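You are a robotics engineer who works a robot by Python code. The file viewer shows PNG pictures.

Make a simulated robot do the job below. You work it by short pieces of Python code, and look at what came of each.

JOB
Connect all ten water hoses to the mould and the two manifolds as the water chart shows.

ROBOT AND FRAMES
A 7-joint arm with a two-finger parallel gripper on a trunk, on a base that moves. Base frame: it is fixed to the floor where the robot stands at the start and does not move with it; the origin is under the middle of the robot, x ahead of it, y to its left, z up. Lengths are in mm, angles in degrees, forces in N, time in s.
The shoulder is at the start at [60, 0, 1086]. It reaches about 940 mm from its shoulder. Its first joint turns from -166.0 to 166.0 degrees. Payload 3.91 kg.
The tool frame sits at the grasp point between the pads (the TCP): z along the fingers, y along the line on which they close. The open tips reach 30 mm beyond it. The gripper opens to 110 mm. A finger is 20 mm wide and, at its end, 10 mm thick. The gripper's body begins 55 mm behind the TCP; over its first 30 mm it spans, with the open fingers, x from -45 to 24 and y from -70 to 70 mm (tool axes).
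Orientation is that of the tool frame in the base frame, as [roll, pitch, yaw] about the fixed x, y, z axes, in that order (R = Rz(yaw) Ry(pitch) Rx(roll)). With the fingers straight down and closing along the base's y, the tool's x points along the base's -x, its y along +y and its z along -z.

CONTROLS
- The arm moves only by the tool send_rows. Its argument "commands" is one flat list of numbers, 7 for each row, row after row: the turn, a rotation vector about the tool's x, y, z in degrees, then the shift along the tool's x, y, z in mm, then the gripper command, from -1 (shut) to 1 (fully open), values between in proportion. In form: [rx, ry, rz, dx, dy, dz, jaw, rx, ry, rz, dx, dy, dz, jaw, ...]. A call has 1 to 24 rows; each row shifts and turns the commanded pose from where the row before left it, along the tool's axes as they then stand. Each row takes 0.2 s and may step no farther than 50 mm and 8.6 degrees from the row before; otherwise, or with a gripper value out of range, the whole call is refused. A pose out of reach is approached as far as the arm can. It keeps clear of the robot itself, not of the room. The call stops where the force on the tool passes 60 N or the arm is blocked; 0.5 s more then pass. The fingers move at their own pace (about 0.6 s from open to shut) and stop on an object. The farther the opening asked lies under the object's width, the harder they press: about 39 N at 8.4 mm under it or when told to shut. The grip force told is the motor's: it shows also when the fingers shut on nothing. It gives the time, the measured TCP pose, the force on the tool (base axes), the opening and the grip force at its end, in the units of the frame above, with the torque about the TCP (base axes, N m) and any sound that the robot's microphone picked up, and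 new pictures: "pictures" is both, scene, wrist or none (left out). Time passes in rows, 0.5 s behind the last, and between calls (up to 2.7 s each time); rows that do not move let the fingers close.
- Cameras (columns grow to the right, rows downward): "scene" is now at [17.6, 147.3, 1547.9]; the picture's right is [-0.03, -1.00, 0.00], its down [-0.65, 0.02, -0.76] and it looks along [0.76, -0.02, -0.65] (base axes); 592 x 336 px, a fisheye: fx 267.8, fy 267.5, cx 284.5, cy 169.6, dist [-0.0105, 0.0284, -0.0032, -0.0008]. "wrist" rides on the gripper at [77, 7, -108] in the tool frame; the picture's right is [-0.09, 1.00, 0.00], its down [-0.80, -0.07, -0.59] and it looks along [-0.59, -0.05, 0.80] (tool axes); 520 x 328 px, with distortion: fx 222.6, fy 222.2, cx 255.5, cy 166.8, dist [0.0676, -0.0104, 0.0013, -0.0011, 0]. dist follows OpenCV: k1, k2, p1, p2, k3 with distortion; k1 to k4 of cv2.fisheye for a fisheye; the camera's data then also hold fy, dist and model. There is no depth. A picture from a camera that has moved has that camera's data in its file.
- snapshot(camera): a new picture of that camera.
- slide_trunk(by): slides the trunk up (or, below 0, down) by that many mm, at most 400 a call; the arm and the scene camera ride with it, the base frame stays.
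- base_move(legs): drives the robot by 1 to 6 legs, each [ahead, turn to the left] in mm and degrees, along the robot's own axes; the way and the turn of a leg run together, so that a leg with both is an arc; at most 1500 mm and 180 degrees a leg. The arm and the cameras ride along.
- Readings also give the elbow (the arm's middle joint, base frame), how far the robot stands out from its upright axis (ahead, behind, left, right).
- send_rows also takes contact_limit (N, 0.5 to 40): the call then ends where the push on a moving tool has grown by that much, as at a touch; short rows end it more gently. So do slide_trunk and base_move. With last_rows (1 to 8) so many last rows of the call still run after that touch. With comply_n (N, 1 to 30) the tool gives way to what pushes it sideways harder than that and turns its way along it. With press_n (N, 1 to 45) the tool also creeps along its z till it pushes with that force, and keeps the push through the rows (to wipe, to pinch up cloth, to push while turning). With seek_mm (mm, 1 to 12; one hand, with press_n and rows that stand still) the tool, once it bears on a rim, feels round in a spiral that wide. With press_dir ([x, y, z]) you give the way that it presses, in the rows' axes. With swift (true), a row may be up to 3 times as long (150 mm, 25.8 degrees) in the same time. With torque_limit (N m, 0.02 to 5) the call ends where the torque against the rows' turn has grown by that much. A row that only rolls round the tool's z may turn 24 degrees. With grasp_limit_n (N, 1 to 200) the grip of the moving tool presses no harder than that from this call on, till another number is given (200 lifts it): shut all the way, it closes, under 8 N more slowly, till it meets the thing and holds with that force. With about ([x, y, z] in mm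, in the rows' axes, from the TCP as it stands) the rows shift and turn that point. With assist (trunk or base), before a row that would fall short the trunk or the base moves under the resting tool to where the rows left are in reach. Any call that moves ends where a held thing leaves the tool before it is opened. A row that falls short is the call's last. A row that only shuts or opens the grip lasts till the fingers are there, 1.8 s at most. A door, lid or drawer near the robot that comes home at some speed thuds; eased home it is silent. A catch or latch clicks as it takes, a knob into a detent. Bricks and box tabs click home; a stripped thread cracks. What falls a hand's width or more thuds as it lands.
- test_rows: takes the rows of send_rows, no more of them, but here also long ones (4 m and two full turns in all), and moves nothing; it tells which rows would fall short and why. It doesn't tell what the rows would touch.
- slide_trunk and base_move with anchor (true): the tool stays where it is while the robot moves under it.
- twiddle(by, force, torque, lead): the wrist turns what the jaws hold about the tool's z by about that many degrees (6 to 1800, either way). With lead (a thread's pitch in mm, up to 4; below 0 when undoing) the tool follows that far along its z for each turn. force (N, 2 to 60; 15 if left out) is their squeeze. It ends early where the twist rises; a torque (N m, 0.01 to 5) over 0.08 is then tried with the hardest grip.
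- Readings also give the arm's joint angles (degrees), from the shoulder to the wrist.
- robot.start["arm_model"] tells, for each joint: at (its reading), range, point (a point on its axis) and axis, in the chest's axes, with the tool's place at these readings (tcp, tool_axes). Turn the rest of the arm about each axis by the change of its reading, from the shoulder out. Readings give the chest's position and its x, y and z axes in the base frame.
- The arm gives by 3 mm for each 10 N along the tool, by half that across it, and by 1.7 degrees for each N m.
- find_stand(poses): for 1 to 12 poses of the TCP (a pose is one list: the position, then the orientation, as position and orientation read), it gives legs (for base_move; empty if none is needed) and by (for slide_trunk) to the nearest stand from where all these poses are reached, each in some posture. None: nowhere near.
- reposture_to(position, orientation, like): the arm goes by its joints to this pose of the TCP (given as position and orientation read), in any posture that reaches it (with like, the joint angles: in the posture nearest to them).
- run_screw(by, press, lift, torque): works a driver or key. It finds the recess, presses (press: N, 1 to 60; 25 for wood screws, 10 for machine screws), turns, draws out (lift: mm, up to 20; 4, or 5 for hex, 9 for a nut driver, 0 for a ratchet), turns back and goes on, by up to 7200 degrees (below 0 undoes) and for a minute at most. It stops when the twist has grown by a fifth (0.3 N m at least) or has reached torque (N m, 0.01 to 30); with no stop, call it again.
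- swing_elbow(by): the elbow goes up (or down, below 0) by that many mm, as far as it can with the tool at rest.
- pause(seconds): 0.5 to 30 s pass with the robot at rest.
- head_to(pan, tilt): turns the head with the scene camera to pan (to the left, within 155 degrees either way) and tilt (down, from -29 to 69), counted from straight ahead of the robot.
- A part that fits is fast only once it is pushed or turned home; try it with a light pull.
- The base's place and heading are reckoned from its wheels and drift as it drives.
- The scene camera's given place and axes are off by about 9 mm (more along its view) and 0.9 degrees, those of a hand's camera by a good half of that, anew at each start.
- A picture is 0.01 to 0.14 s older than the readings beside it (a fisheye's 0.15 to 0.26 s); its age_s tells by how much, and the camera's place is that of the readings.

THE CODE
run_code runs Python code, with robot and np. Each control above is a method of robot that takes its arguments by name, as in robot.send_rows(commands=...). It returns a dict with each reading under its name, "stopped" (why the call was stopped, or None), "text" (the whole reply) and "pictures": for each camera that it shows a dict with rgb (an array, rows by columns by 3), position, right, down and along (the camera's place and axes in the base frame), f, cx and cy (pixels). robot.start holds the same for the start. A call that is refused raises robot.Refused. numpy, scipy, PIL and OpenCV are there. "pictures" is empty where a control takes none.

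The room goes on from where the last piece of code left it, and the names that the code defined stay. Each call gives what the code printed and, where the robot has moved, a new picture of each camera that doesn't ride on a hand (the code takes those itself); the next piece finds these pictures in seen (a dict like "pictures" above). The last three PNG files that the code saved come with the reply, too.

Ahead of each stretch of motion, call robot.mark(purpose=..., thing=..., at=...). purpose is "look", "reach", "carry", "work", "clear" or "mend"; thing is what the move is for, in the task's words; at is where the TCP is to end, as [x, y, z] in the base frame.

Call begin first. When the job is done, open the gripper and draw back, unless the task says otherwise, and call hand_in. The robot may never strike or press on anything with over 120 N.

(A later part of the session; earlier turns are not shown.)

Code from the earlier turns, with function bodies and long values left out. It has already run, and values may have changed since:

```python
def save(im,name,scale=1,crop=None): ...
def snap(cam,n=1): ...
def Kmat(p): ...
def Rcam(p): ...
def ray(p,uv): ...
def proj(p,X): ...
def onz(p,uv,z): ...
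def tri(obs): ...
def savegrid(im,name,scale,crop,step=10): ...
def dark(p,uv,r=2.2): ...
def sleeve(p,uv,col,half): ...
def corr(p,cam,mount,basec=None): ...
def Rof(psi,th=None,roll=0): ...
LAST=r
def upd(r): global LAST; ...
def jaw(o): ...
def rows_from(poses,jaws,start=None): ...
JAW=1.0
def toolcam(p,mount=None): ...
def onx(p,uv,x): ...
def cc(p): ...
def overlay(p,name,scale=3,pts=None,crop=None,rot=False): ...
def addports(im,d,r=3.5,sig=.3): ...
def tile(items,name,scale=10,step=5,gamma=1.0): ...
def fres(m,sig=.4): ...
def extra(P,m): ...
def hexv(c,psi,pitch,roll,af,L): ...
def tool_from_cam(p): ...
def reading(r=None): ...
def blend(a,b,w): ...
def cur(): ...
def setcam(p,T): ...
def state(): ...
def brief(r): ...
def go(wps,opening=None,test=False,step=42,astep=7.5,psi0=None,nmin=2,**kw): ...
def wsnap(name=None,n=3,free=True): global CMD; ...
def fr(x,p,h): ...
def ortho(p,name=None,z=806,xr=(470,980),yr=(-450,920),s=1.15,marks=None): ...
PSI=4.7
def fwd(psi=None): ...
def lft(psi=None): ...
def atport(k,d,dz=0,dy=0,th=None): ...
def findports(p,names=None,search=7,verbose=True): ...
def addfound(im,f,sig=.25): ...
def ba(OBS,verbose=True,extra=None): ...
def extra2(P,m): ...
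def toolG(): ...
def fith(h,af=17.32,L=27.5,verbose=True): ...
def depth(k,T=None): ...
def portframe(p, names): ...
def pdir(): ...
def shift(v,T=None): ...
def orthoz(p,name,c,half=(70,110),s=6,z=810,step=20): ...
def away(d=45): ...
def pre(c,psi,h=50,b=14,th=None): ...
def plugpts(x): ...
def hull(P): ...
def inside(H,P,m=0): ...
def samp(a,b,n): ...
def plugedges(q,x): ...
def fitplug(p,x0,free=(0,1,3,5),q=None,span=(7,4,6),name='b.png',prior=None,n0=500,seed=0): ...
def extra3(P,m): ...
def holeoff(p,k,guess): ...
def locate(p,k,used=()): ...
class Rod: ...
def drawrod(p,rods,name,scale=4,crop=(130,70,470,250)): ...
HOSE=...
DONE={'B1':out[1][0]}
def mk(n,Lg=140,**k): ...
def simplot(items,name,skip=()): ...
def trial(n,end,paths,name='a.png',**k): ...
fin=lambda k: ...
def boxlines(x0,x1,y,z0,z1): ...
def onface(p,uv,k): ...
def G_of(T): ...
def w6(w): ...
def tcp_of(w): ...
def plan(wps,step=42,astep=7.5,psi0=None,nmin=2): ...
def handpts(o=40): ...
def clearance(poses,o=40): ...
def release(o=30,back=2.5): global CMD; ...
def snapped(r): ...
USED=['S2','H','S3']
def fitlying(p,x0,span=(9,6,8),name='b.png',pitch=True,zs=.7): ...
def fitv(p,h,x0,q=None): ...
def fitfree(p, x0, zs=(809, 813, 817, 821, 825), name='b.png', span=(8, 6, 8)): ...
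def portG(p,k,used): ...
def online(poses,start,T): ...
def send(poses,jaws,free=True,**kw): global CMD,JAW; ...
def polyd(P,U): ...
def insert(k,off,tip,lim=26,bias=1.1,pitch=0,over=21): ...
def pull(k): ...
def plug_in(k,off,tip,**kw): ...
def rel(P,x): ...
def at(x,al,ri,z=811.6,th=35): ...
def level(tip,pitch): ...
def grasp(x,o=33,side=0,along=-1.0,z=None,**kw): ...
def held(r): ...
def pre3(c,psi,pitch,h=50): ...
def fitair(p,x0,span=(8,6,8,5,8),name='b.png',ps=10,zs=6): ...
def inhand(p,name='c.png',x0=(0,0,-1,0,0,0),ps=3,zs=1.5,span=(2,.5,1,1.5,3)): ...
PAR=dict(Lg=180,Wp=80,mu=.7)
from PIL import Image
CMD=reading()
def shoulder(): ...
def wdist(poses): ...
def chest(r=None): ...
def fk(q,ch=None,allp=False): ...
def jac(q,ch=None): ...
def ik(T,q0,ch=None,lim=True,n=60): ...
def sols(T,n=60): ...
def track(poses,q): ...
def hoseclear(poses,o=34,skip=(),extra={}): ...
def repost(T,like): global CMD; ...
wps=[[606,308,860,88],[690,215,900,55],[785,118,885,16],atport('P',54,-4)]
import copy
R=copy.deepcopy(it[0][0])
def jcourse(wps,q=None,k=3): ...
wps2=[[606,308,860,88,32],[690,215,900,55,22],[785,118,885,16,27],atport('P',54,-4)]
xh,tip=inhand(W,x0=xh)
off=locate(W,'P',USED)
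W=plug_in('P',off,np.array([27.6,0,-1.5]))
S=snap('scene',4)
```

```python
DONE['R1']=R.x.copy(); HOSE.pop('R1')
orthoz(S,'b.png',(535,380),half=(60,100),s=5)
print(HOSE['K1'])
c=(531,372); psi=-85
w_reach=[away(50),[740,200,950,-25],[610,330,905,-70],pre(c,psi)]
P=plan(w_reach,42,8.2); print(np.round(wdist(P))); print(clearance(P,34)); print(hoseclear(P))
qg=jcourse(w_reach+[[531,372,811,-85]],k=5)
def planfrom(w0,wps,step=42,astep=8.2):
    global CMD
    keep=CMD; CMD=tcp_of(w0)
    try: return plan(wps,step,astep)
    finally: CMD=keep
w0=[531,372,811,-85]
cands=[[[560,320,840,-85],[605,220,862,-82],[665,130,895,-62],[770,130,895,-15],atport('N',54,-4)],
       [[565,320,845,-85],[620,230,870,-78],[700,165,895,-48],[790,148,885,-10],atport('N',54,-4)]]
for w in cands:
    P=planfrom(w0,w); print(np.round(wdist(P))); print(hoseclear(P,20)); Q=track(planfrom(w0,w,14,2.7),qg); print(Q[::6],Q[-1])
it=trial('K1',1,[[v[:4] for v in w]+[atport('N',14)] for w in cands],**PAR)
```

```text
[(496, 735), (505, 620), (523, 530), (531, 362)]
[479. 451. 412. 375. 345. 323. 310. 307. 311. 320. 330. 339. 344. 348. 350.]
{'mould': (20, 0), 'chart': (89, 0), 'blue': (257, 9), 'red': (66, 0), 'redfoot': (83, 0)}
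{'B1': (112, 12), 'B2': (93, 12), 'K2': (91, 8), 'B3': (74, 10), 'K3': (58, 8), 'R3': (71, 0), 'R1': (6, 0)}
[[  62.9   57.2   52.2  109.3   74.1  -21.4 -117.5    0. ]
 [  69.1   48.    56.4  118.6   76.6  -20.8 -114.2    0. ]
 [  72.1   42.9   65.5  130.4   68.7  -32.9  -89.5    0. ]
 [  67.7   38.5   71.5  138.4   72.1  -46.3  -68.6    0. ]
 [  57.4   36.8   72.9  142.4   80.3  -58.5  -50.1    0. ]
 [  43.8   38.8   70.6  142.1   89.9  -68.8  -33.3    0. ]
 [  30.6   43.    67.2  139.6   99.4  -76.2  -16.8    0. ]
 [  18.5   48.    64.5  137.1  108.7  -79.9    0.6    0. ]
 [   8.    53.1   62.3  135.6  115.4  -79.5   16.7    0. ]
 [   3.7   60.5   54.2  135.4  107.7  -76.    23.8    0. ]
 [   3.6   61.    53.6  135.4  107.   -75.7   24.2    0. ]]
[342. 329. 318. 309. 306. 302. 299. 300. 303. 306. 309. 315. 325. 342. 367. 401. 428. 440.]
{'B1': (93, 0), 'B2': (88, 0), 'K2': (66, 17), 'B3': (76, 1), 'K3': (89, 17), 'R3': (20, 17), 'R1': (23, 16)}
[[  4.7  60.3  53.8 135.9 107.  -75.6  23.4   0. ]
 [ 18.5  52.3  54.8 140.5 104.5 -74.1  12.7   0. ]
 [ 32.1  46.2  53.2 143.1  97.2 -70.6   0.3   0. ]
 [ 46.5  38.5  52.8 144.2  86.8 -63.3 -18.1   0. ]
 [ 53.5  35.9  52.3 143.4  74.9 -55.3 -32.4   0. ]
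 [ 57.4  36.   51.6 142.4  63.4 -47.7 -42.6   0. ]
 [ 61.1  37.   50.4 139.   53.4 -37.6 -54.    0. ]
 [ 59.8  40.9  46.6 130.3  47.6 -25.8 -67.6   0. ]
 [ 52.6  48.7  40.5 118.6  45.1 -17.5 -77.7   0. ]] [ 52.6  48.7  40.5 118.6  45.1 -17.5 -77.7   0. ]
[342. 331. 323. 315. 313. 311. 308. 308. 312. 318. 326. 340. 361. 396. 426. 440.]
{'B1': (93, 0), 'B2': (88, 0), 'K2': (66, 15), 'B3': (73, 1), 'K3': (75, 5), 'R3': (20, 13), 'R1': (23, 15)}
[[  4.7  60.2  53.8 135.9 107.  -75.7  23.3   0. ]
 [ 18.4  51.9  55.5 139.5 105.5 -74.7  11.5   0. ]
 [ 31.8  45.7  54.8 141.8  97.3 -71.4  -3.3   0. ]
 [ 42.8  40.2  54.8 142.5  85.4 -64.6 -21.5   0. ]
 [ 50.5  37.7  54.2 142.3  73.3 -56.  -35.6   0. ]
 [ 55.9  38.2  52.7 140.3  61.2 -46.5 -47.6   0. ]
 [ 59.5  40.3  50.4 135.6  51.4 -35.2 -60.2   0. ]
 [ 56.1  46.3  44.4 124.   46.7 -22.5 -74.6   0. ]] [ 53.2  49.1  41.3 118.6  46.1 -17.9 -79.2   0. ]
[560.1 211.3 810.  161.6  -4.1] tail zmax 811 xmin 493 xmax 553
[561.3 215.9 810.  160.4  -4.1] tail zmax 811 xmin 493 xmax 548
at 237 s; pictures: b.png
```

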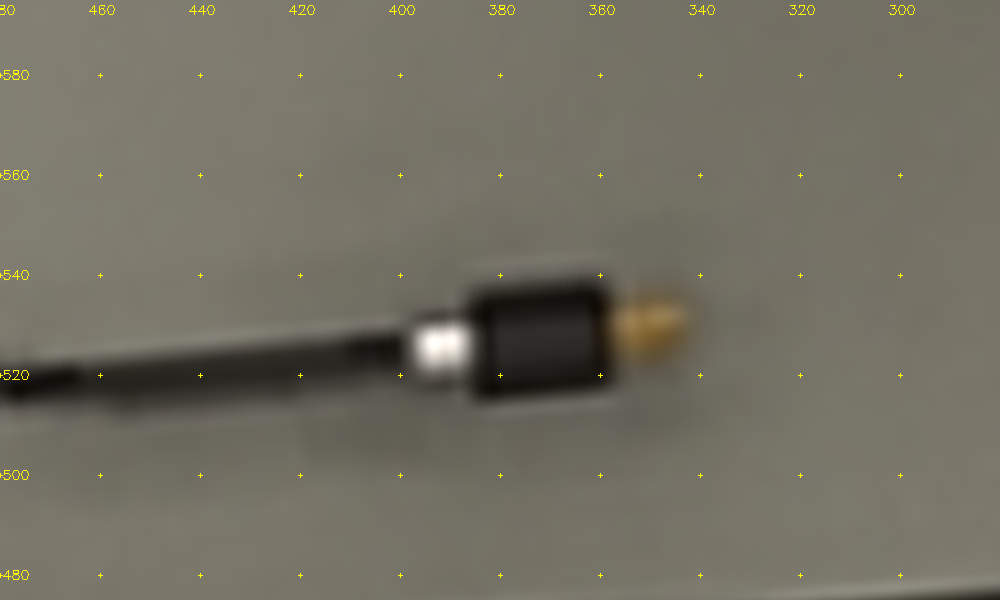

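```python
qN=Q[-1,:7]; wN=atport('N',15)
qN,e=ik(tcp_of(wN),qN); print(qN)
for ct,ps in (((561,215),160),((580,265),145)):
    w=[list(np.array(wN[:3])-50*tcp_of(wN)[1][:,2])+[PSI,35],[760,190,950,45],[640,215,910,115],pre(ct,ps),[ct[0],ct[1],811,ps]]
    P=planfrom(wN,w); print(np.round(wdist(P))); print(clearance(P,34),hoseclear(P,34))
    Q2=track(planfrom(wN,w,14,2.7),qN); print(Q2[::6],Q2[-1])
    w2=[[ct[0]+20,ct[1]+25,865,ps-15],[670,285,930,100],[770,250,965,40],atport('E',54,-4)]
    P=planfrom([ct[0],ct[1],811,ps],w2); print(np.round(wdist(P))); print(clearance(P,20),hoseclear(P,20))
    Q3=track(planfrom([ct[0],ct[1],811,ps],w2,14,2.7),Q2[-1,:7]); print(Q3[::6],Q3[-1])
```

```text
[ 45.3  48.4  34.5 111.2  53.5 -12.5 -82.6]
[466. 439. 415. 404. 399. 397. 396. 396. 398. 401. 405. 409. 413. 416. 419. 421. 422. 424. 424. 423. 418. 403. 400. 400.]
{'mould': (16, 0), 'chart': (87, 0), 'blue': (293, 0), 'red': (100, 0), 'redfoot': (132, 0)} {'B1': (176, 23), 'B2': (110, 23), 'K2': (70, 0), 'B3': (137, 6), 'K3': (83, 5), 'R3': (21, 0), 'R1': (20, 0)}
[[  45.5   47.3   34.5  112.    53.9  -12.1  -82.6    0. ]
 [  52.6   35.3   38.   122.3   52.7   -5.4  -83.5    0. ]
 [  60.2   30.9   42.   126.1   45.1    6.6  -90.7    0. ]
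 [  64.8   29.5   43.9  126.8   38.    18.   -98.7    0. ]
 [  67.5   30.3   44.6  126.5   30.5   27.8 -107.     0. ]
 [  67.6   32.3   44.3  125.3   22.4   36.1 -114.2    0. ]
 [  66.    34.8   43.7  123.8   14.1   42.9 -120.9    0. ]
 [  63.5   37.4   43.2  122.6    5.8   48.6 -127.2    0. ]
 [  60.6   39.6   42.9  122.    -2.3   53.5 -133.5    0. ]
 [  57.3   41.3   42.9  121.6  -10.2   57.7 -139.4    0. ]
 [  53.5   43.2   42.6  122.9  -18.7   59.5 -144.9    0. ]
 [  49.1   50.2   37.   126.4  -27.2   50.8 -143.4    0. ]] [  48.7   50.8   36.5  126.4  -27.6   50.2 -143.1    0. ]
[398. 396. 397. 399. 401. 403. 403. 402. 399. 395. 390. 386. 382. 380. 379. 382. 387. 396. 408. 420. 426.]
{'mould': (44, 20), 'chart': (99, 20), 'blue': (253, 16), 'red': (171, 20), 'redfoot': (204, 20)} {'B1': (148, 7), 'B2': (105, 19), 'K2': (75, 20), 'B3': (78, 8), 'K3': (37, 10), 'R3': (51, 0), 'R1': (78, 0)}
[[  49.2   50.1   37.2  126.5  -26.4   50.4 -142.7    0. ]
 [  54.1   43.4   43.   126.9  -13.3   51.5 -137.     0. ]
 [  56.5   39.9   45.9  126.    -2.9   49.1 -129.7    0. ]
 [  57.8   37.2   47.5  125.6    6.2   44.6 -121.9    0. ]
 [  59.6   34.5   48.4  126.2   14.6   38.6 -114.9    0. ]
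 [  61.7   31.4   49.3  127.8   22.8   31.7 -108.3    0. ]
 [  62.8   28.5   50.   129.3   30.8   24.1 -101.5    0. ]
 [  61.1   26.5   49.   129.9   38.1   15.5  -93.5    0. ]
 [  54.4   26.1   43.9  128.5   44.     6.3  -83.8    0. ]
 [  42.6   28.    33.2  124.4   50.7   -1.9  -75.1    0. ]] [ 35.2  29.8  26.  121.2  56.2  -5.  -72.1   0. ]
[466. 439. 415. 404. 399. 397. 396. 397. 399. 403. 408. 413. 417. 420. 421. 421. 419. 417. 413. 402. 399. 400.]
{'mould': (16, 0), 'chart': (87, 0), 'blue': (293, 0), 'red': (100, 0), 'redfoot': (132, 0)} {'B1': (142, 21), 'B2': (78, 21), 'K2': (70, 0), 'B3': (109, 21), 'K3': (80, 19), 'R3': (21, 0), 'R1': (20, 0)}
[[  45.5   47.3   34.5  112.    53.9  -12.1  -82.6    0. ]
 [  52.5   35.3   37.9  122.3   52.8   -5.6  -83.4    0. ]
 [  60.1   30.9   41.9  126.1   45.3    6.4  -90.6    0. ]
 [  64.7   29.5   43.9  126.8   38.2   17.8  -98.5    0. ]
 [  67.5   30.2   44.5  126.4   30.7   27.7 -106.8    0. ]
 [  67.9   32.2   44.1  124.9   22.5   36.4 -114.1    0. ]
 [  66.5   34.7   43.5  123.2   14.1   43.5 -120.8    0. ]
 [  64.    37.3   43.1  122.2    6.    48.9 -127.1    0. ]
 [  60.4   39.5   43.1  122.5   -1.7   52.5 -132.6    0. ]
 [  54.6   42.1   43.1  123.4   -9.2   53.9 -136.4    0. ]
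 [  47.5   49.2   38.6  126.4  -16.6   45.7 -135.4    0. ]] [  46.4   51.1   37.2  126.4  -17.7   43.7 -134.9    0. ]
[395. 389. 388. 393. 398. 402. 400. 397. 393. 388. 384. 381. 380. 381. 387. 396. 408. 420. 426.]
{'mould': (44, 18), 'chart': (99, 18), 'blue': (253, 14), 'red': (171, 18), 'redfoot': (204, 18)} {'B1': (138, 1), 'B2': (85, 0), 'K2': (73, 0), 'B3': (79, 6), 'K3': (38, 8), 'R3': (61, 0), 'R1': (96, 0)}
[[  46.8   50.4   37.8  126.7  -16.6   43.6 -134.3    0. ]
 [  52.1   43.1   44.1  128.5   -4.6   43.1 -127.9    0. ]
 [  57.1   38.1   47.4  126.8    5.1   43.1 -122.     0. ]
 [  59.7   34.9   48.5  125.9   13.4   39.4 -115.3    0. ]
 [  61.8   31.8   49.3  127.2   21.4   33.  -108.8    0. ]
 [  63.    28.9   50.   128.9   29.4   25.4 -102.1    0. ]
 [  61.8   26.8   49.5  129.8   36.8   16.7  -94.3    0. ]
 [  55.8   26.1   45.2  128.8   42.8    7.6  -84.9    0. ]
 [  44.7   27.6   35.2  125.2   49.1   -0.7  -75.9    0. ]] [ 35.1  29.7  25.9 121.2  55.8  -5.  -71.7   0. ]
at 237 s; pictures: none, as the robot has not moved
```

```python
release(back=3.8)
c=(528,372); psi=-85
w_reach=[away(50),[740,200,950,-25],[610,330,905,-70],pre(c,psi)]
def ok(wps,opening=None,astep=8.2,step=42):
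    poses=plan(wps,step,astep); j=JAW if opening is None else jaw(opening)
    k=int(np.ceil(len(poses)/24)); rr=rows_from(poses[::-1][::k][::-1],[j]*99)
    t=robot.test_rows(commands=[float(x) for r_ in rr for x in r_])['text']; print(len(poses),t); return t.startswith('every row is in reach')
if ok(w_reach+[[528,372,811,-85]],34):
    robot.mark(purpose='reach',thing='plug of the black hose for N-E',at=list(tcp_of(w_reach[-1])[0]))
    r=go(w_reach,opening=34,astep=8.2)
    W=wsnap(); x=fitlying(W,[528,372,809,-85,0,0]); print(x)
    Image.fromarray(W['rgb']).resize((1040,656),Image.LANCZOS).save('a.png')
```

```text
t 237.5 G [902.3 103.2 854.9   5.   35.3   0.1] F [-0.5, 0.4, 0.4] T [0.01, 0.01, -0.02] open 29.7 gf 0.1 J [61.8, 58.6, 51.7, 107.8, 73.4, -21.4, -117.4] stop None
17 every row is in reach
t 241.1 G [526.3 387.4 861.8 -85.1  35.3   0.1] F [0.2, -0.4, 0.4] T [-0.03, 0.01, -0.02] open 33.6 gf 0.1 J [4.2, 55.1, 59.8, 135.1, 115.4, -78.1, 20.8] stop None
plug [528.6 370.5 809.  -84.7  -0.7  59.4] score 2.57 next [(np.float64(2.57), [-0.0, 0.1, 0.1, -0.1, 0.0]), (np.float64(2.57), [-0.0, -0.4, -0.2, -0.1, 0.1])]
[528.6 370.5 809.  -84.7  -0.7  59.4]
at 241 s; pictures: scene, b.png, a.png
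```

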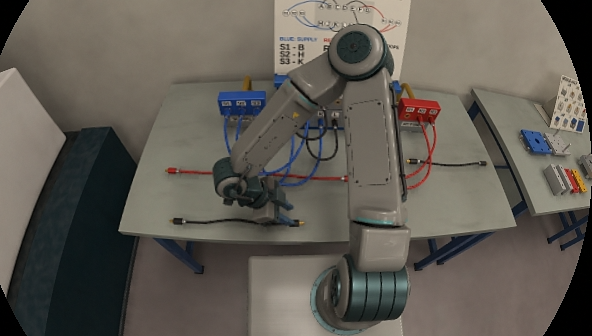

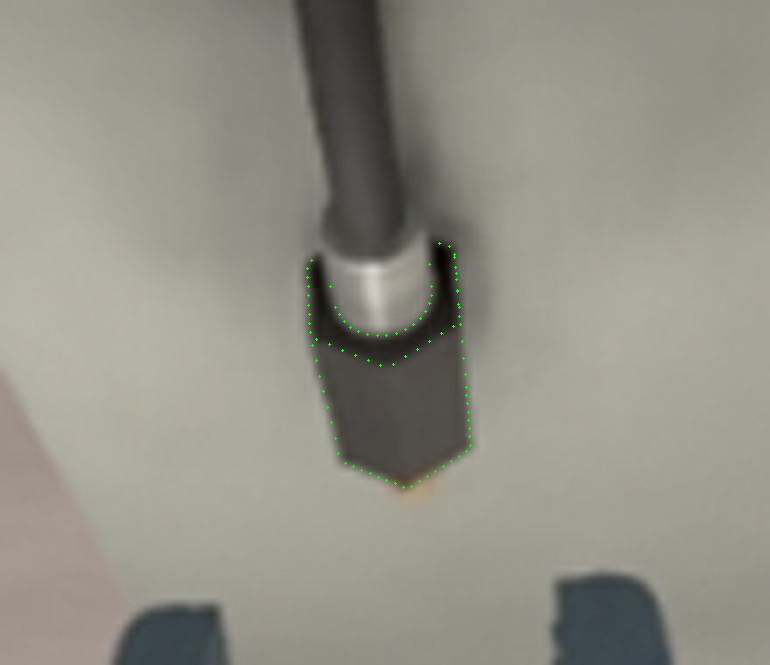

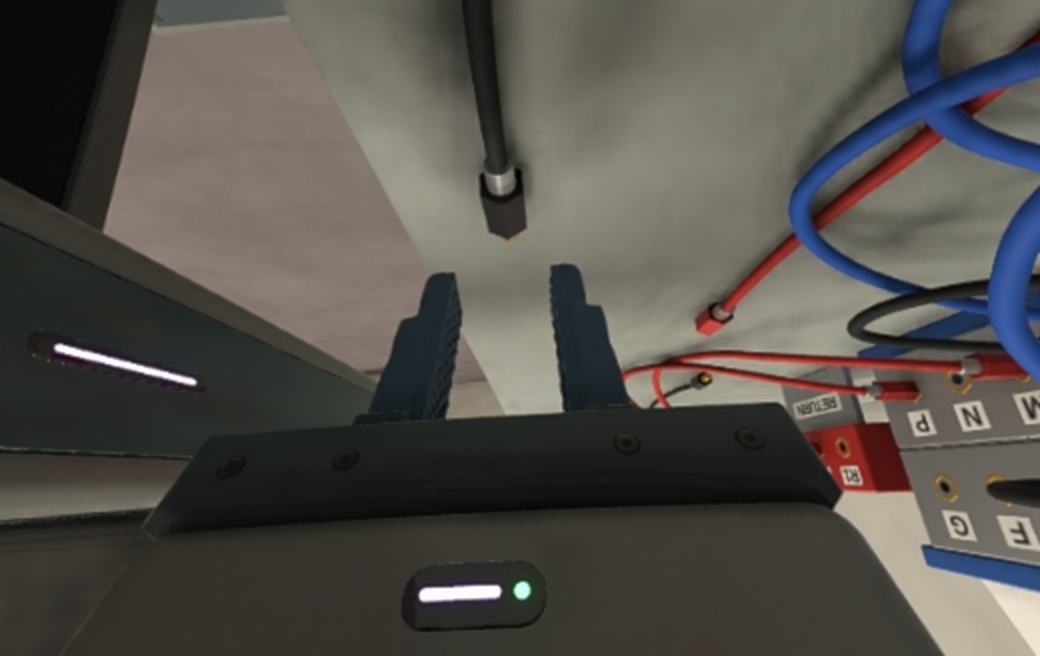

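```python
robot.mark(purpose='reach',thing='plug of the black hose for N-E',at=list(tcp_of([x[0],x[1],811,x[3]])[0]))
r=grasp(x); print(held(r))
W=wsnap(free=False); xh,tip=inhand(W,x0=(0,0,-1.5,0,0,0),zs=2)
wps=[[562,322,845,-85],[620,232,872,-77],[700,170,897,-46],[790,150,888,-9],atport('N',54,-4)]
P=plan(wps,42,8.2); print(np.round(wdist(P))); print(clearance(P,20)); print(hoseclear(P,20)); good=ok(wps)
it=trial('K1',1,[[v[:4] for v in wps]+[atport('N',14)]],name='d.png',**PAR)
```

```text
t 242.8 G [530.5 372.2 811.9 -84.8  34.9  -0.2] F [-0.4, -0.8, 0.7] T [-0.03, 0.03, -0.01] open 19.2 gf 39.4 J [3.2, 60.5, 53.3, 135.4, 107.4, -75.1, 23.7] stop None
   > mean force: [-0.26, -0.29, 0.64]
True
plug [-0.8  0.3 -2.3  1.  -1.  57.4] score 2.03 next [(np.float64(2.03), [0.0, -0.0, -0.0, 0.0, -0.0]), (np.float64(2.03), [-0.3, 0.0, 0.1, -0.0, -0.1])]
   tip in hand [26.7  0.7 -2.8]
[341. 330. 322. 314. 312. 308. 305. 304. 309. 315. 324. 338. 361. 397. 426. 440.]
{'mould': (44, 15), 'chart': (122, 15), 'blue': (281, 3), 'red': (113, 15), 'redfoot': (144, 15)}
{'B1': (95, 0), 'B2': (90, 0), 'K2': (66, 15), 'B3': (75, 1), 'K3': (76, 5), 'R3': (20, 15), 'R1': (23, 15)}
16 every row is in reach
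[560.6 213.3 810.  161.1  -4.1] tail zmax 811 xmin 493 xmax 547
at 243 s; pictures: scene, c.png, d.png
```

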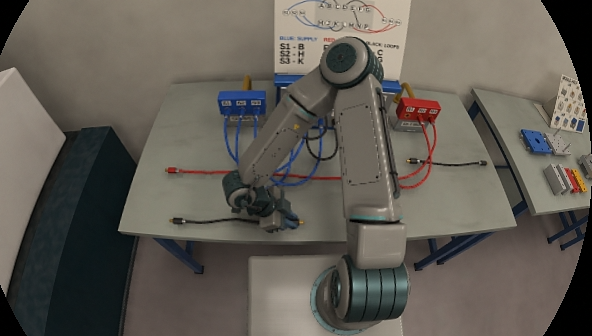

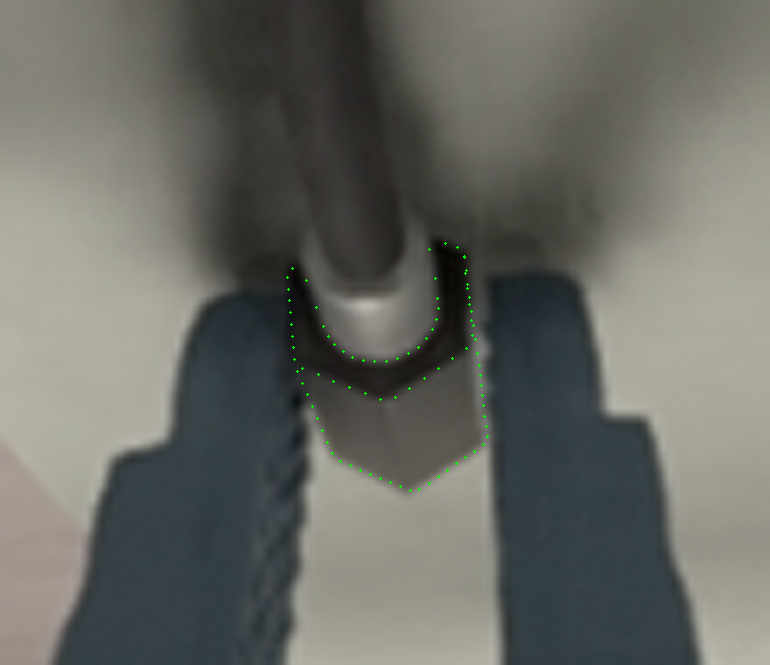

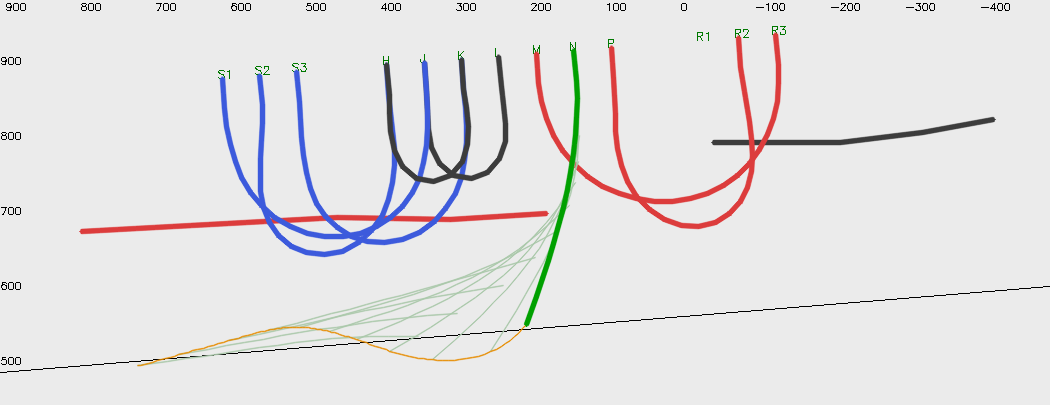

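```python
cands=[[[565,322,845,-85],[630,238,875,-78],[730,180,905,-55],[815,155,895,-18],atport('N',54,-4)],
       [[570,325,848,-83],[650,250,882,-72],[750,195,912,-50],[828,162,895,-16],atport('N',54,-4)]]
for w in cands:
    P=plan(w,42,8.2); print(np.round(wdist(P))); print(clearance(P,20)); print(hoseclear(P,20))
for par in (PAR,dict(Lg=215,Wp=80,mu=.6)):
    it=trial('K1',1,[[v[:4] for v in w]+[atport('N',14)] for w in cands],name='d.png' if par is PAR else 'e.png',**par)
    for R_,log,_ in it:
        T=np.array([X[0] for X in log]); m=T[:,1]<500; print('min x beyond edge',(T[m,0]-(480-(T[m,1]-250)*.075)).min())
```

```text
[341. 333. 327. 323. 325. 333. 343. 352. 359. 364. 370. 378. 388. 402. 419. 433. 440.]
{'mould': (44, 16), 'chart': (117, 14), 'blue': (265, 6), 'red': (113, 16), 'redfoot': (144, 16)}
{'B1': (94, 0), 'B2': (90, 0), 'K2': (66, 16), 'B3': (71, 2), 'K3': (49, 6), 'R3': (20, 16), 'R1': (23, 16)}
[342. 334. 331. 330. 333. 342. 354. 365. 372. 379. 387. 396. 408. 422. 434. 440.]
{'mould': (44, 15), 'chart': (110, 12), 'blue': (248, 6), 'red': (113, 15), 'redfoot': (144, 15)}
{'B1': (94, 0), 'B2': (86, 2), 'K2': (62, 6), 'B3': (65, 3), 'K3': (34, 6), 'R3': (20, 15), 'R1': (23, 15)}
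[569.2 240.5 810.  153.4  -4. ] tail zmax 811 xmin 493 xmax 569
[570.8 244.6 810.  152.2  -4. ] tail zmax 811 xmin 493 xmax 569
min x beyond edge 61.52942890875363
min x beyond edge 65.80913269659527
[552.8 165.  810.8 174.1  -7.1] tail zmax 810 xmin 494 xmax 562
[552.9 167.4 810.8 173.4  -7.1] tail zmax 810 xmin 494 xmax 555
min x beyond edge 12.428527810079629
min x beyond edge 17.32225707294714
at 243 s; pictures: none, as the robot has not moved
```

```python
wps=cands[0]
if ok(wps):
    robot.mark(purpose='carry',thing='black hose to N',at=list(tcp_of(wps[-1])[0]))
    r=go(wps,astep=8.2)
    W=wsnap(); xh,tip=inhand(W,x0=xh); off=locate(W,'N',USED)
    Image.fromarray(W['rgb']).resize((1040,656),Image.LANCZOS).save('a.png')
```

```text
17 every row is in reach
t 246.6 G [859.4 151.  850.    4.3  35.1  -0.2] F [0.3, -0.5, -0.8] T [0.03, 0.0, -0.03] open 19.1 gf 39.3 J [56.3, 51.7, 45.9, 118.6, 51.2, -21.5, -86.3] stop None
plug [-1.9 -0.1 -2.2 -0.5 -0.8 59.2] score 1.64 next [(np.float64(1.64), [0.1, -0.1, -0.1, -0.2, -0.2]), (np.float64(1.64), [0.0, -0.1, -0.1, -0.1, -0.2])]
   tip in hand [25.6 -0.3 -2.5]
others [] shift f,l,u [0. 0. 0.] pred [0. 0.] direct [ 0.5 -0. ] contrast 30
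   port offset f,l,u [ 0.   0.5 -0. ]
at 247 s; pictures: scene, c.png, a.png
```

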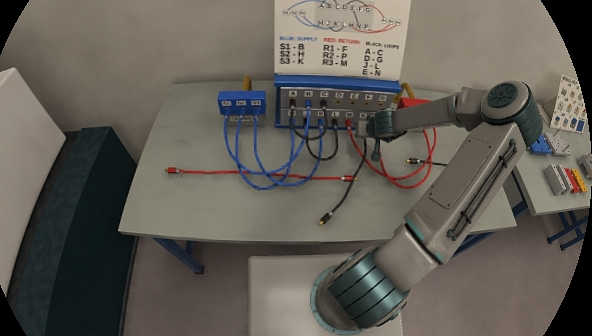

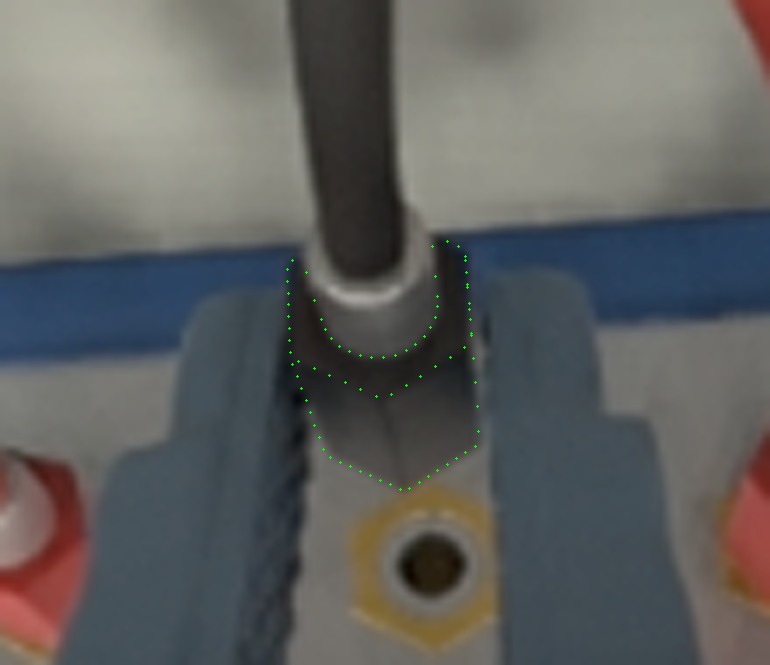

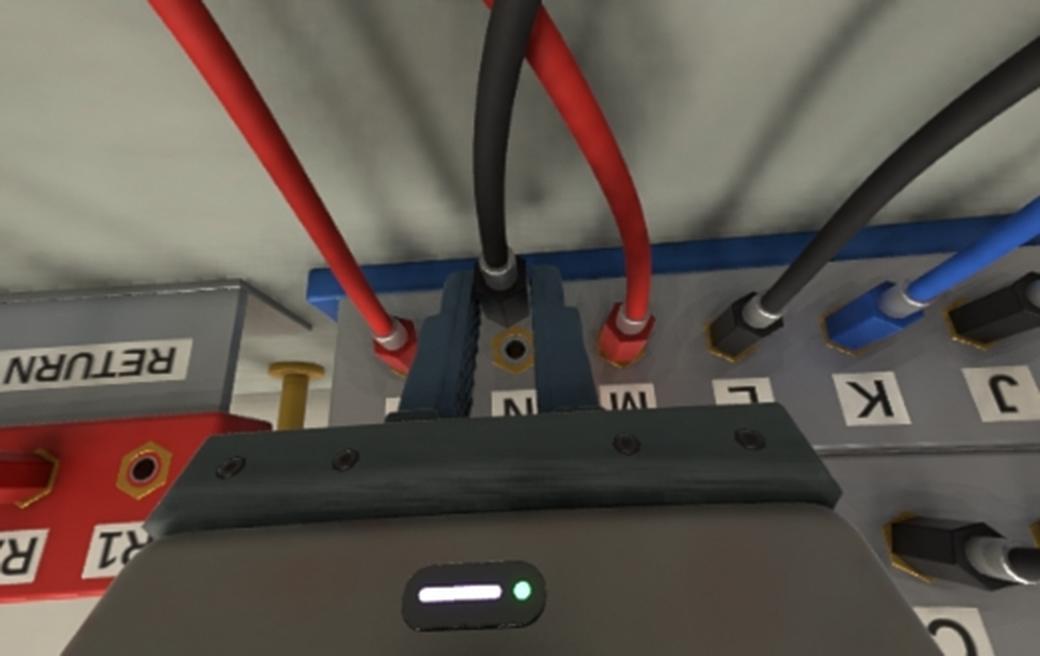

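```python
W=plug_in('N',off,np.array([26.2,0,-2.5])); print(USED)
S=snap('scene',4); ortho(S,'a.png',xr=(440,980)); orthoz(S,'d.png',(580,250),half=(70,100),s=5)
```

```text
t 249.7 G [898.9 154.5 857.1   4.7  34.3   0.4] F [-21.3, -0.5, 0.3] T [-0.03, 0.4, -0.02] open 19.1 gf 38.9 J [45.9, 49.1, 36.0, 110.2, 63.3, -12.8, -92.5] stop None
   > heard: snap
   off by [-8.3 -0.6 -0.7]
aim dy,dz 0.3 3.6 now [13.8  0.5  2.7] in by 12.4 (home is about 11.5)
t 250.6 G [898.7 153.8 856.7   4.9  35.1   0.4] F [5.4, 2.6, -2.6] T [0.02, 0.0, 0.05] open 19.1 gf 38.8 J [49.0, 50.2, 39.3, 111.4, 58.4, -14.9, -89.9] stop None
   > mean force: [5.87, 1.94, -1.35]
   off by [ 4.  -0.3 -1.3]
pull: depth 13.8 -> [14.1 -0.2  2.3]
['S2', 'H', 'S3', 'K', 'J', 'L', 'S1', 'B', 'A', 'C', 'R3', 'M', 'R2', 'P', 'N']
at 251 s; pictures: scene, b.png, a.png, d.png
```

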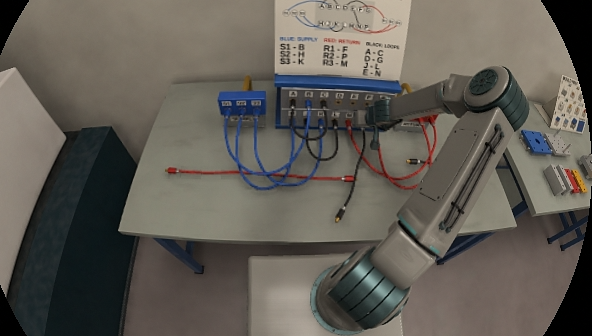

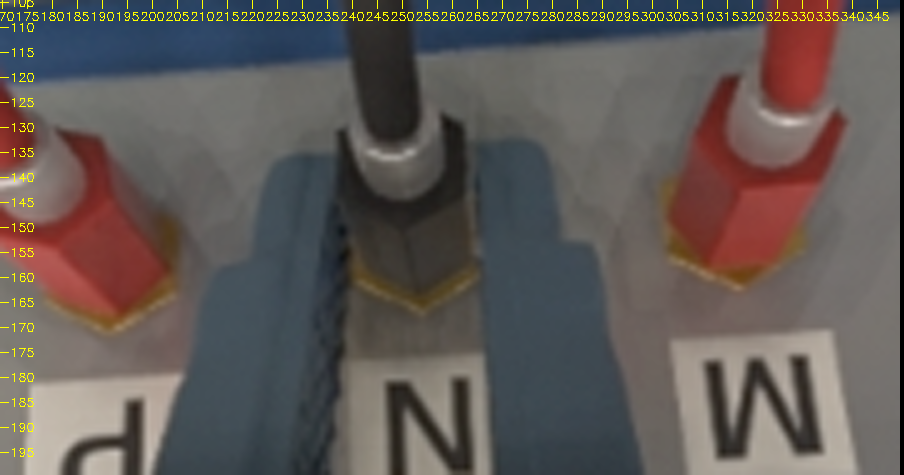

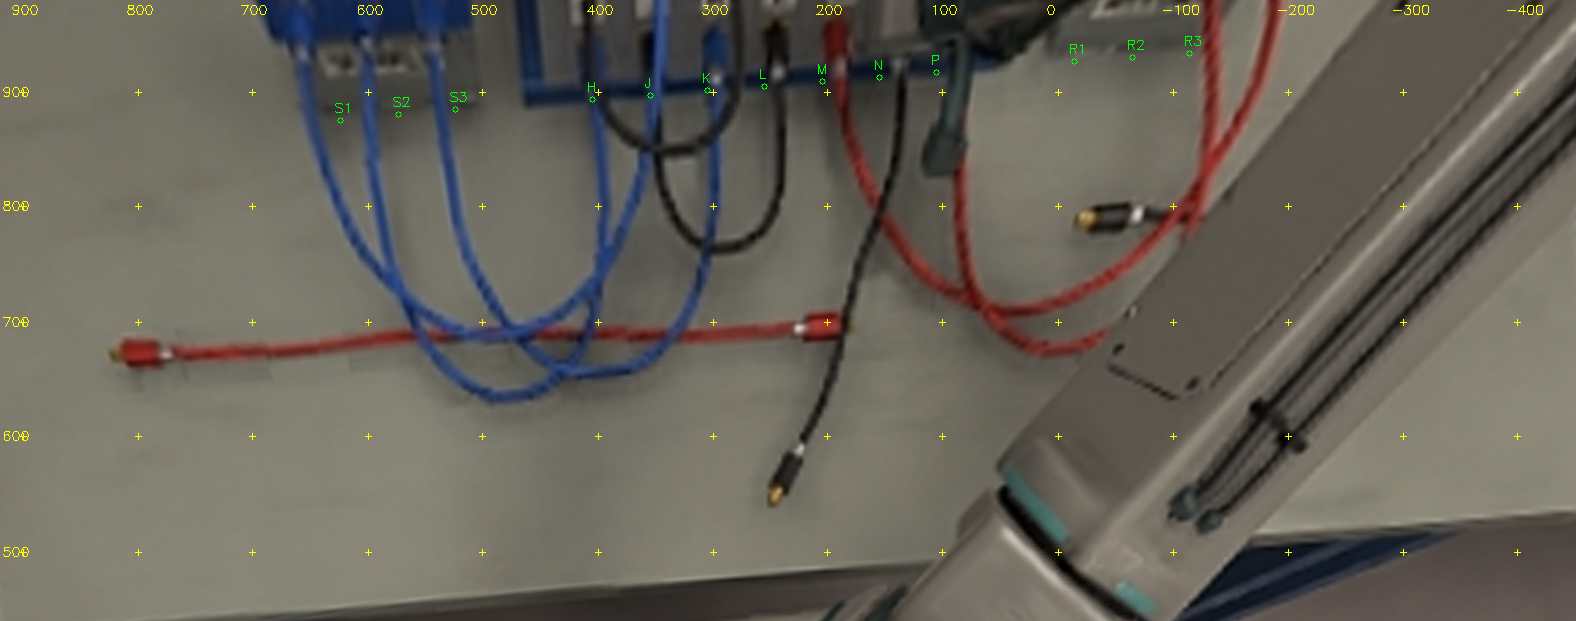

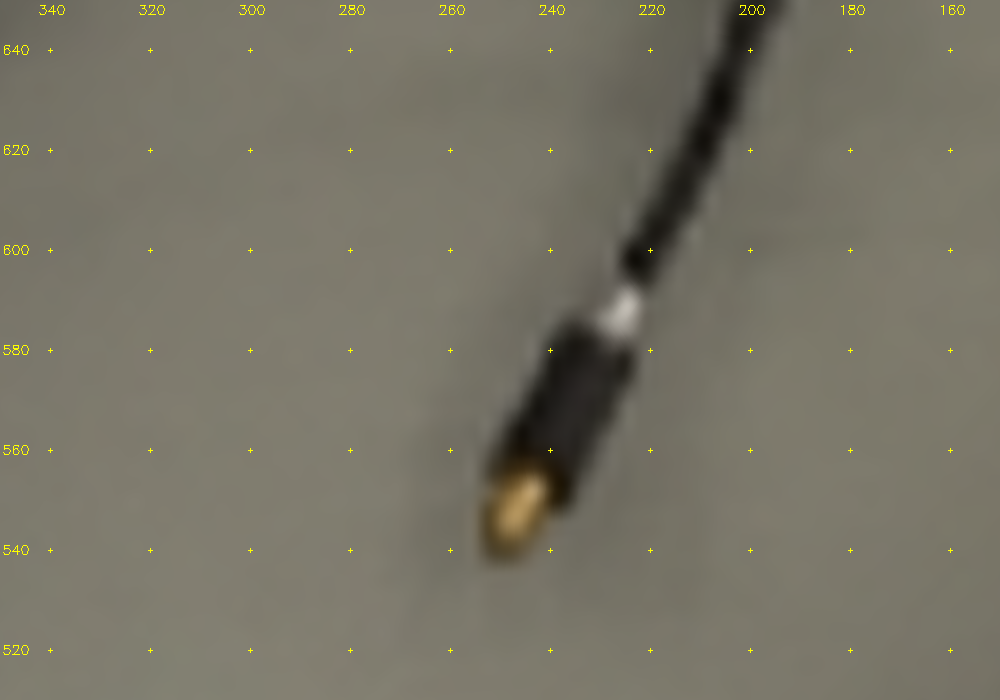

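```python
release(back=3.8)
c=(567,238); psi=155
w_reach=[away(50),[765,185,952,45],[640,215,910,112],pre(c,psi)]
P=plan(w_reach,42,8.2); print(np.round(wdist(P))); print(clearance(P,34)); print(hoseclear(P)); jcourse(w_reach+[[567,238,811,155]],k=8)
if ok(w_reach+[[567,238,811,155]],34):
    robot.mark(purpose='reach',thing='free plug of the black hose on N',at=list(tcp_of(w_reach[-1])[0]))
    r=go(w_reach,opening=34,astep=8.2)
    W=wsnap(); x=fitlying(W,[567,238,810,155,-4,0]); print(x)
    Image.fromarray(W['rgb']).resize((1040,656),Image.LANCZOS).save('a.png')
```

```text
t 251.7 G [898.7 154.4 857.4   4.9  34.6   0.4] F [-0.5, -0.3, 0.3] T [0.03, 0.04, 0.06] open 30.3 gf 0.0 J [48.4, 50.1, 38.9, 110.8, 62.0, -14.5, -93.1] stop None
[467. 441. 419. 409. 405. 403. 403. 403. 403. 405. 407. 410. 412. 414. 415. 416. 415. 414. 412. 409. 406. 405.]
{'mould': (15, 0), 'chart': (84, 0), 'blue': (293, 0), 'red': (100, 0), 'redfoot': (132, 0)}
{'B1': (179, 21), 'B2': (119, 0), 'K2': (70, 0), 'B3': (128, 21), 'K3': (87, 5), 'R3': (22, 0), 'R1': (21, 0)}
[[  48.9   49.    39.5  112.1   61.9  -14.9  -92.6    0. ]
 [  54.4   32.7   38.4  123.8   63.    -0.3  -98.3    0. ]
 [  56.    27.2   34.2  125.8   51.6   18.4 -105.9    0. ]
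 [  58.9   27.2   33.8  125.9   40.2   31.6 -115.9    0. ]
 [  59.    29.7   33.4  124.9   28.5   41.2 -125.5    0. ]
 [  56.7   33.    33.1  123.8   16.8   47.7 -134.     0. ]
 [  52.5   35.9   33.2  123.2    5.5   52.4 -141.3    0. ]
 [  47.    38.5   33.6  123.1   -5.5   55.7 -147.7    0. ]
 [  40.6   47.2   29.4  126.8  -15.3   46.  -147.9    0. ]
 [  40.3   47.8   29.1  126.8  -15.6   45.3 -147.7    0. ]]
23 every row is in reach
t 256.5 G [579.4 230.9 858.  155.1  34.9  -0.2] F [-0.2, 0.2, -0.7] T [-0.04, 0.03, -0.04] open 34.3 gf 0.1 J [44.0, 42.0, 33.2, 125.4, -12.9, 52.9, -149.5] stop None
plug [566.  238.5 809.9 153.5  -4.8   1.1] score 2.60 next [(np.float64(2.6), [-0.8, 0.4, -0.4, 0.4, 0.1]), (np.float64(2.6), [0.2, -0.2, 0.2, 0.1, -0.1])]
[566.  238.5 809.9 153.5  -4.8   1.1]
at 256 s; pictures: scene, b.png, a.png
```

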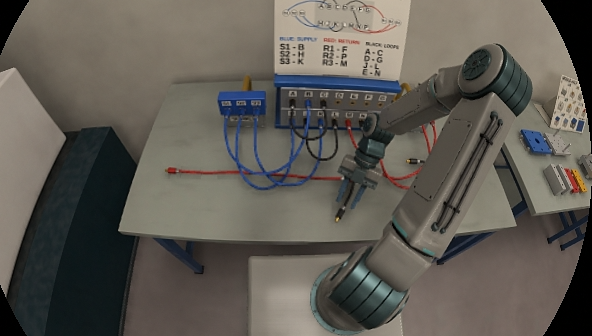

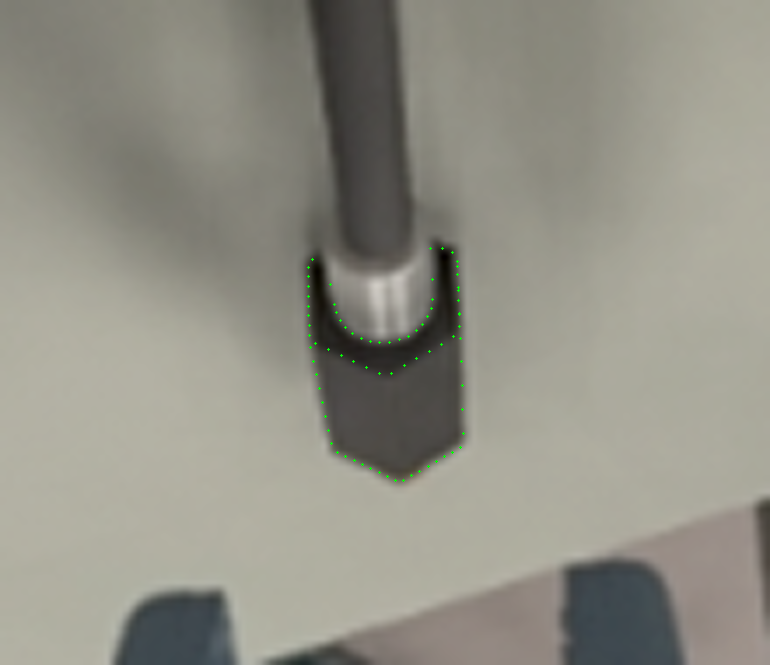

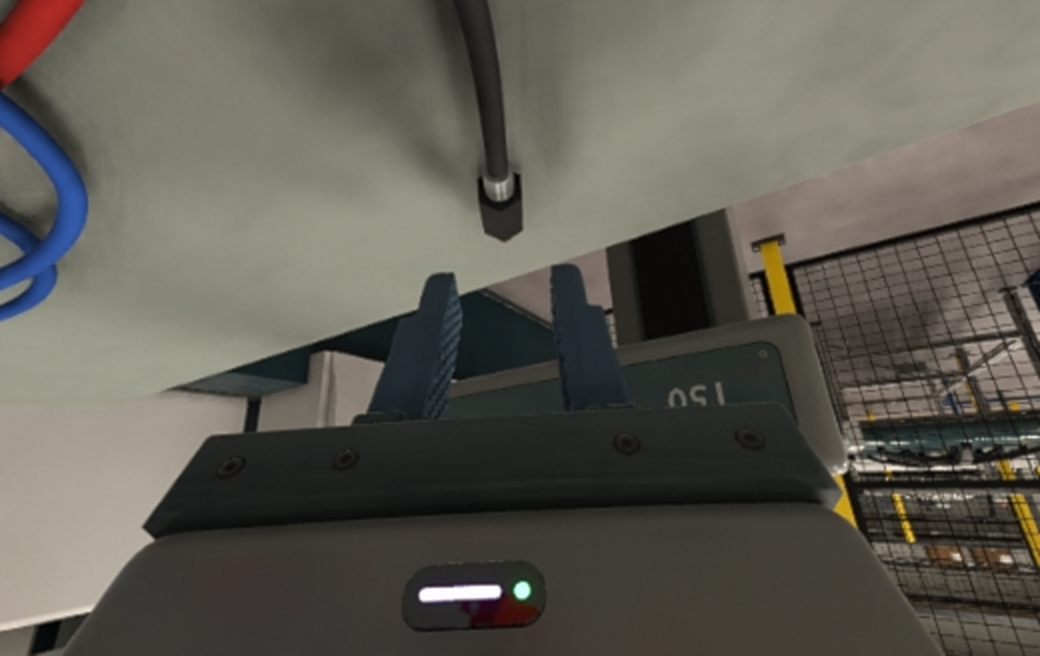

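```python
robot.mark(purpose='reach',thing='free plug of the black hose on N',at=list(tcp_of([x[0],x[1],811,x[3]])[0]))
r=grasp(x); print(held(r))
W=wsnap(free=False); xh,tip=inhand(W,x0=(0,0,-1.5,0,0,0),zs=2)
it=trial('K1',1,[[v[:4] for v in cands[0]]+[atport('N',14)]],**PAR); RN=it[0][0]
def bend(X):
    d=np.diff(X,axis=0); l=np.linalg.norm(d,axis=1); u=d/l[:,None]; a=np.arccos(np.clip((u[1:]*u[:-1]).sum(1),-1,1)); return (np.minimum(l[1:],l[:-1])/(a+1e-6)).min()
cand2=[[[585,262,865,138,33],[665,290,930,95],[770,252,965,38],atport('E',54,-4)],
       [[590,265,868,135,33],[680,295,935,88],[785,250,962,30],atport('E',54,-4)]]
items=[]
for w in cand2:
    P=plan(w,42,8.2); print(np.round(wdist(P))); print(clearance(P,20)); print(hoseclear(P,20))
    R=copy.deepcopy(RN); log=[]; R.run(0,[v[:4] for v in w]+[atport('E',14)],log=log); items.append((R,log,0)); print('min bend radius',np.round([bend(X) for X in log[::10]]))
simplot(items,'d.png',skip=('K1',)); print(R.x.round(0))
ok(cand2[1])
```

```text
t 258.2 G [565.1 239.4 809.8 153.3  30.1   0.2] F [-0.1, -0.1, -0.3] T [-0.05, 0.0, 0.01] open 19.1 gf 38.8 J [40.6, 45.5, 29.1, 130.0, -17.5, 39.4, -144.6] stop None
   > mean force: [-0.08, 0.02, 0.08]
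True
plug [-0.8 -0.1 -0.3 -0.7  0.  59.8] score 2.11 next [(np.float64(2.02), [-1.3, 0.4, 0.6, 0.6, -0.1]), (np.float64(2.02), [-1.4, 0.5, 0.6, 1.0, -0.0])]
   tip in hand [26.7 -0.4 -0.3]
[569.2 240.5 810.  153.4  -4. ] tail zmax 811 xmin 493 xmax 569
[381. 382. 383. 385. 386. 387. 386. 384. 381. 378. 375. 373. 372. 373. 377. 383. 393. 407. 420. 426.]
{'mould': (44, 19), 'chart': (99, 19), 'blue': (251, 15), 'red': (171, 19), 'redfoot': (204, 19)}
{'B1': (147, 6), 'B2': (104, 0), 'K2': (75, 19), 'B3': (78, 8), 'K3': (37, 14), 'R3': (66, 0), 'R1': (95, 0)}
min bend radius [222. 266. 191. 146. 121. 106.  93.  83.  74.  68.  60.  50.  44.]
[381. 382. 383. 385. 386. 387. 386. 385. 382. 379. 375. 372. 370. 370. 373. 379. 389. 404. 419. 426.]
{'mould': (44, 19), 'chart': (99, 19), 'blue': (246, 15), 'red': (171, 19), 'redfoot': (204, 19)}
{'B1': (144, 7), 'B2': (103, 0), 'K2': (75, 19), 'B3': (70, 9), 'K3': (28, 10), 'R3': (65, 0), 'R1': (94, 0)}
min bend radius [222. 248. 182. 144. 121. 107.  96.  86.  77.  70.  63.  51.  44.]
[[909. 205. 941.]
 [869. 202. 941.]
 [844. 200. 942.]
 [819. 199. 942.]
 [795. 196. 938.]
 [773. 190. 930.]
 [757. 181. 914.]
 [751. 169. 895.]
 [758. 158. 875.]
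 [776. 151. 861.]
 [799. 147. 853.]
 [824. 147. 852.]
 [848. 149. 853.]
 [873. 152. 854.]
 [913. 155. 854.]]
20 every row is in reach
at 258 s; pictures: scene, c.png, a.png
```

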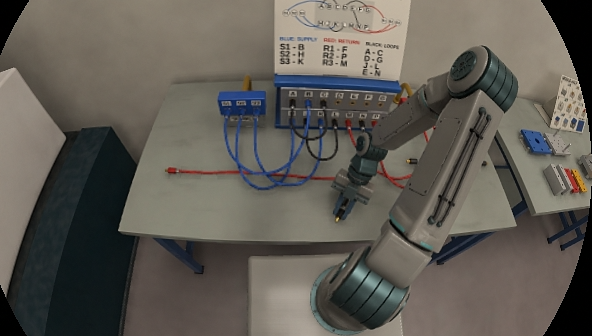

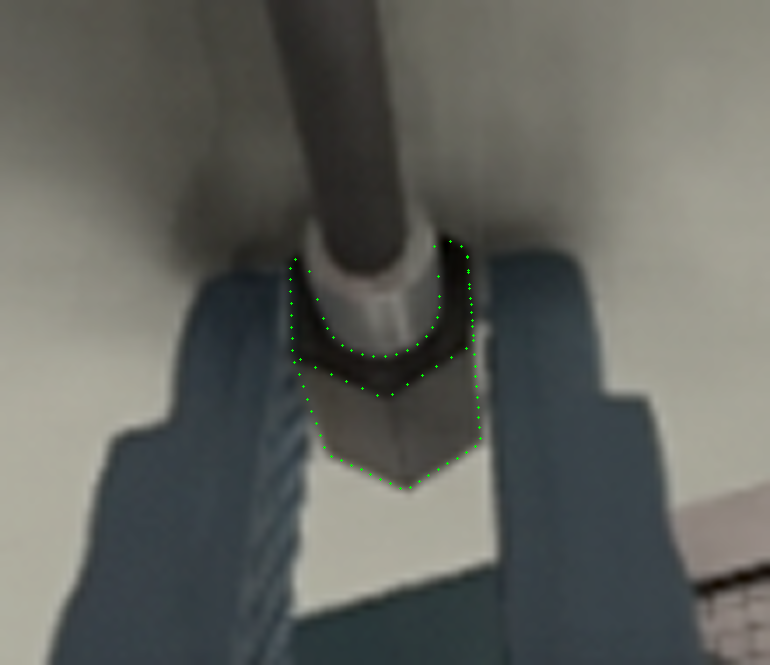

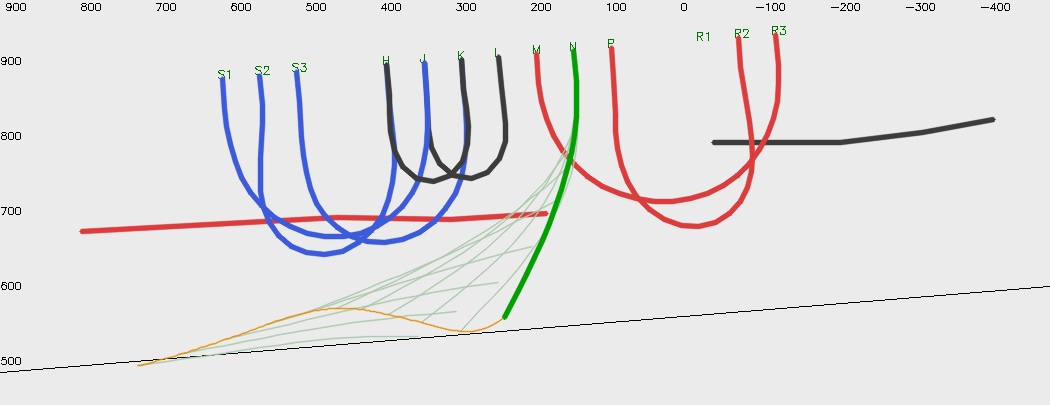

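```python
wps=cand2[0]
if ok(wps):
    robot.mark(purpose='carry',thing='black hose from N to E',at=list(tcp_of(wps[-1])[0]))
    r=go(wps,astep=8.2)
    W=wsnap(); xh,tip=inhand(W,x0=xh); off=locate(W,'E',USED)
    Image.fromarray(W['rgb']).resize((1040,656),Image.LANCZOS).save('a.png')
```

```text
20 every row is in reach
t 262.7 G [855.3 198.9 938.3   4.3  35.3  -0.1] F [-0.7, 1.1, 0.5] T [0.06, 0.03, -0.03] open 19.1 gf 39.2 J [42.5, 32.3, 35.3, 121.3, 67.1, -9.8, -85.3] stop None
plug [-1.9 -0.1 -0.1  0.1 -0.2 57.9] score 1.74 next [(np.float64(1.74), [-0.0, -0.0, 0.0, -0.1, -0.6]), (np.float64(1.74), [-0.1, -0.0, 0.1, -0.2, -0.5])]
   tip in hand [25.6 -0.  -0.2]
others ['D', 'G'] shift f,l,u [0.9 0.5 0.3] pred [0.6 0.6] direct [0.6 0.5] contrast 30
   port offset f,l,u [0.9 0.5 0.2]
at 263 s; pictures: scene, c.png, a.png
```

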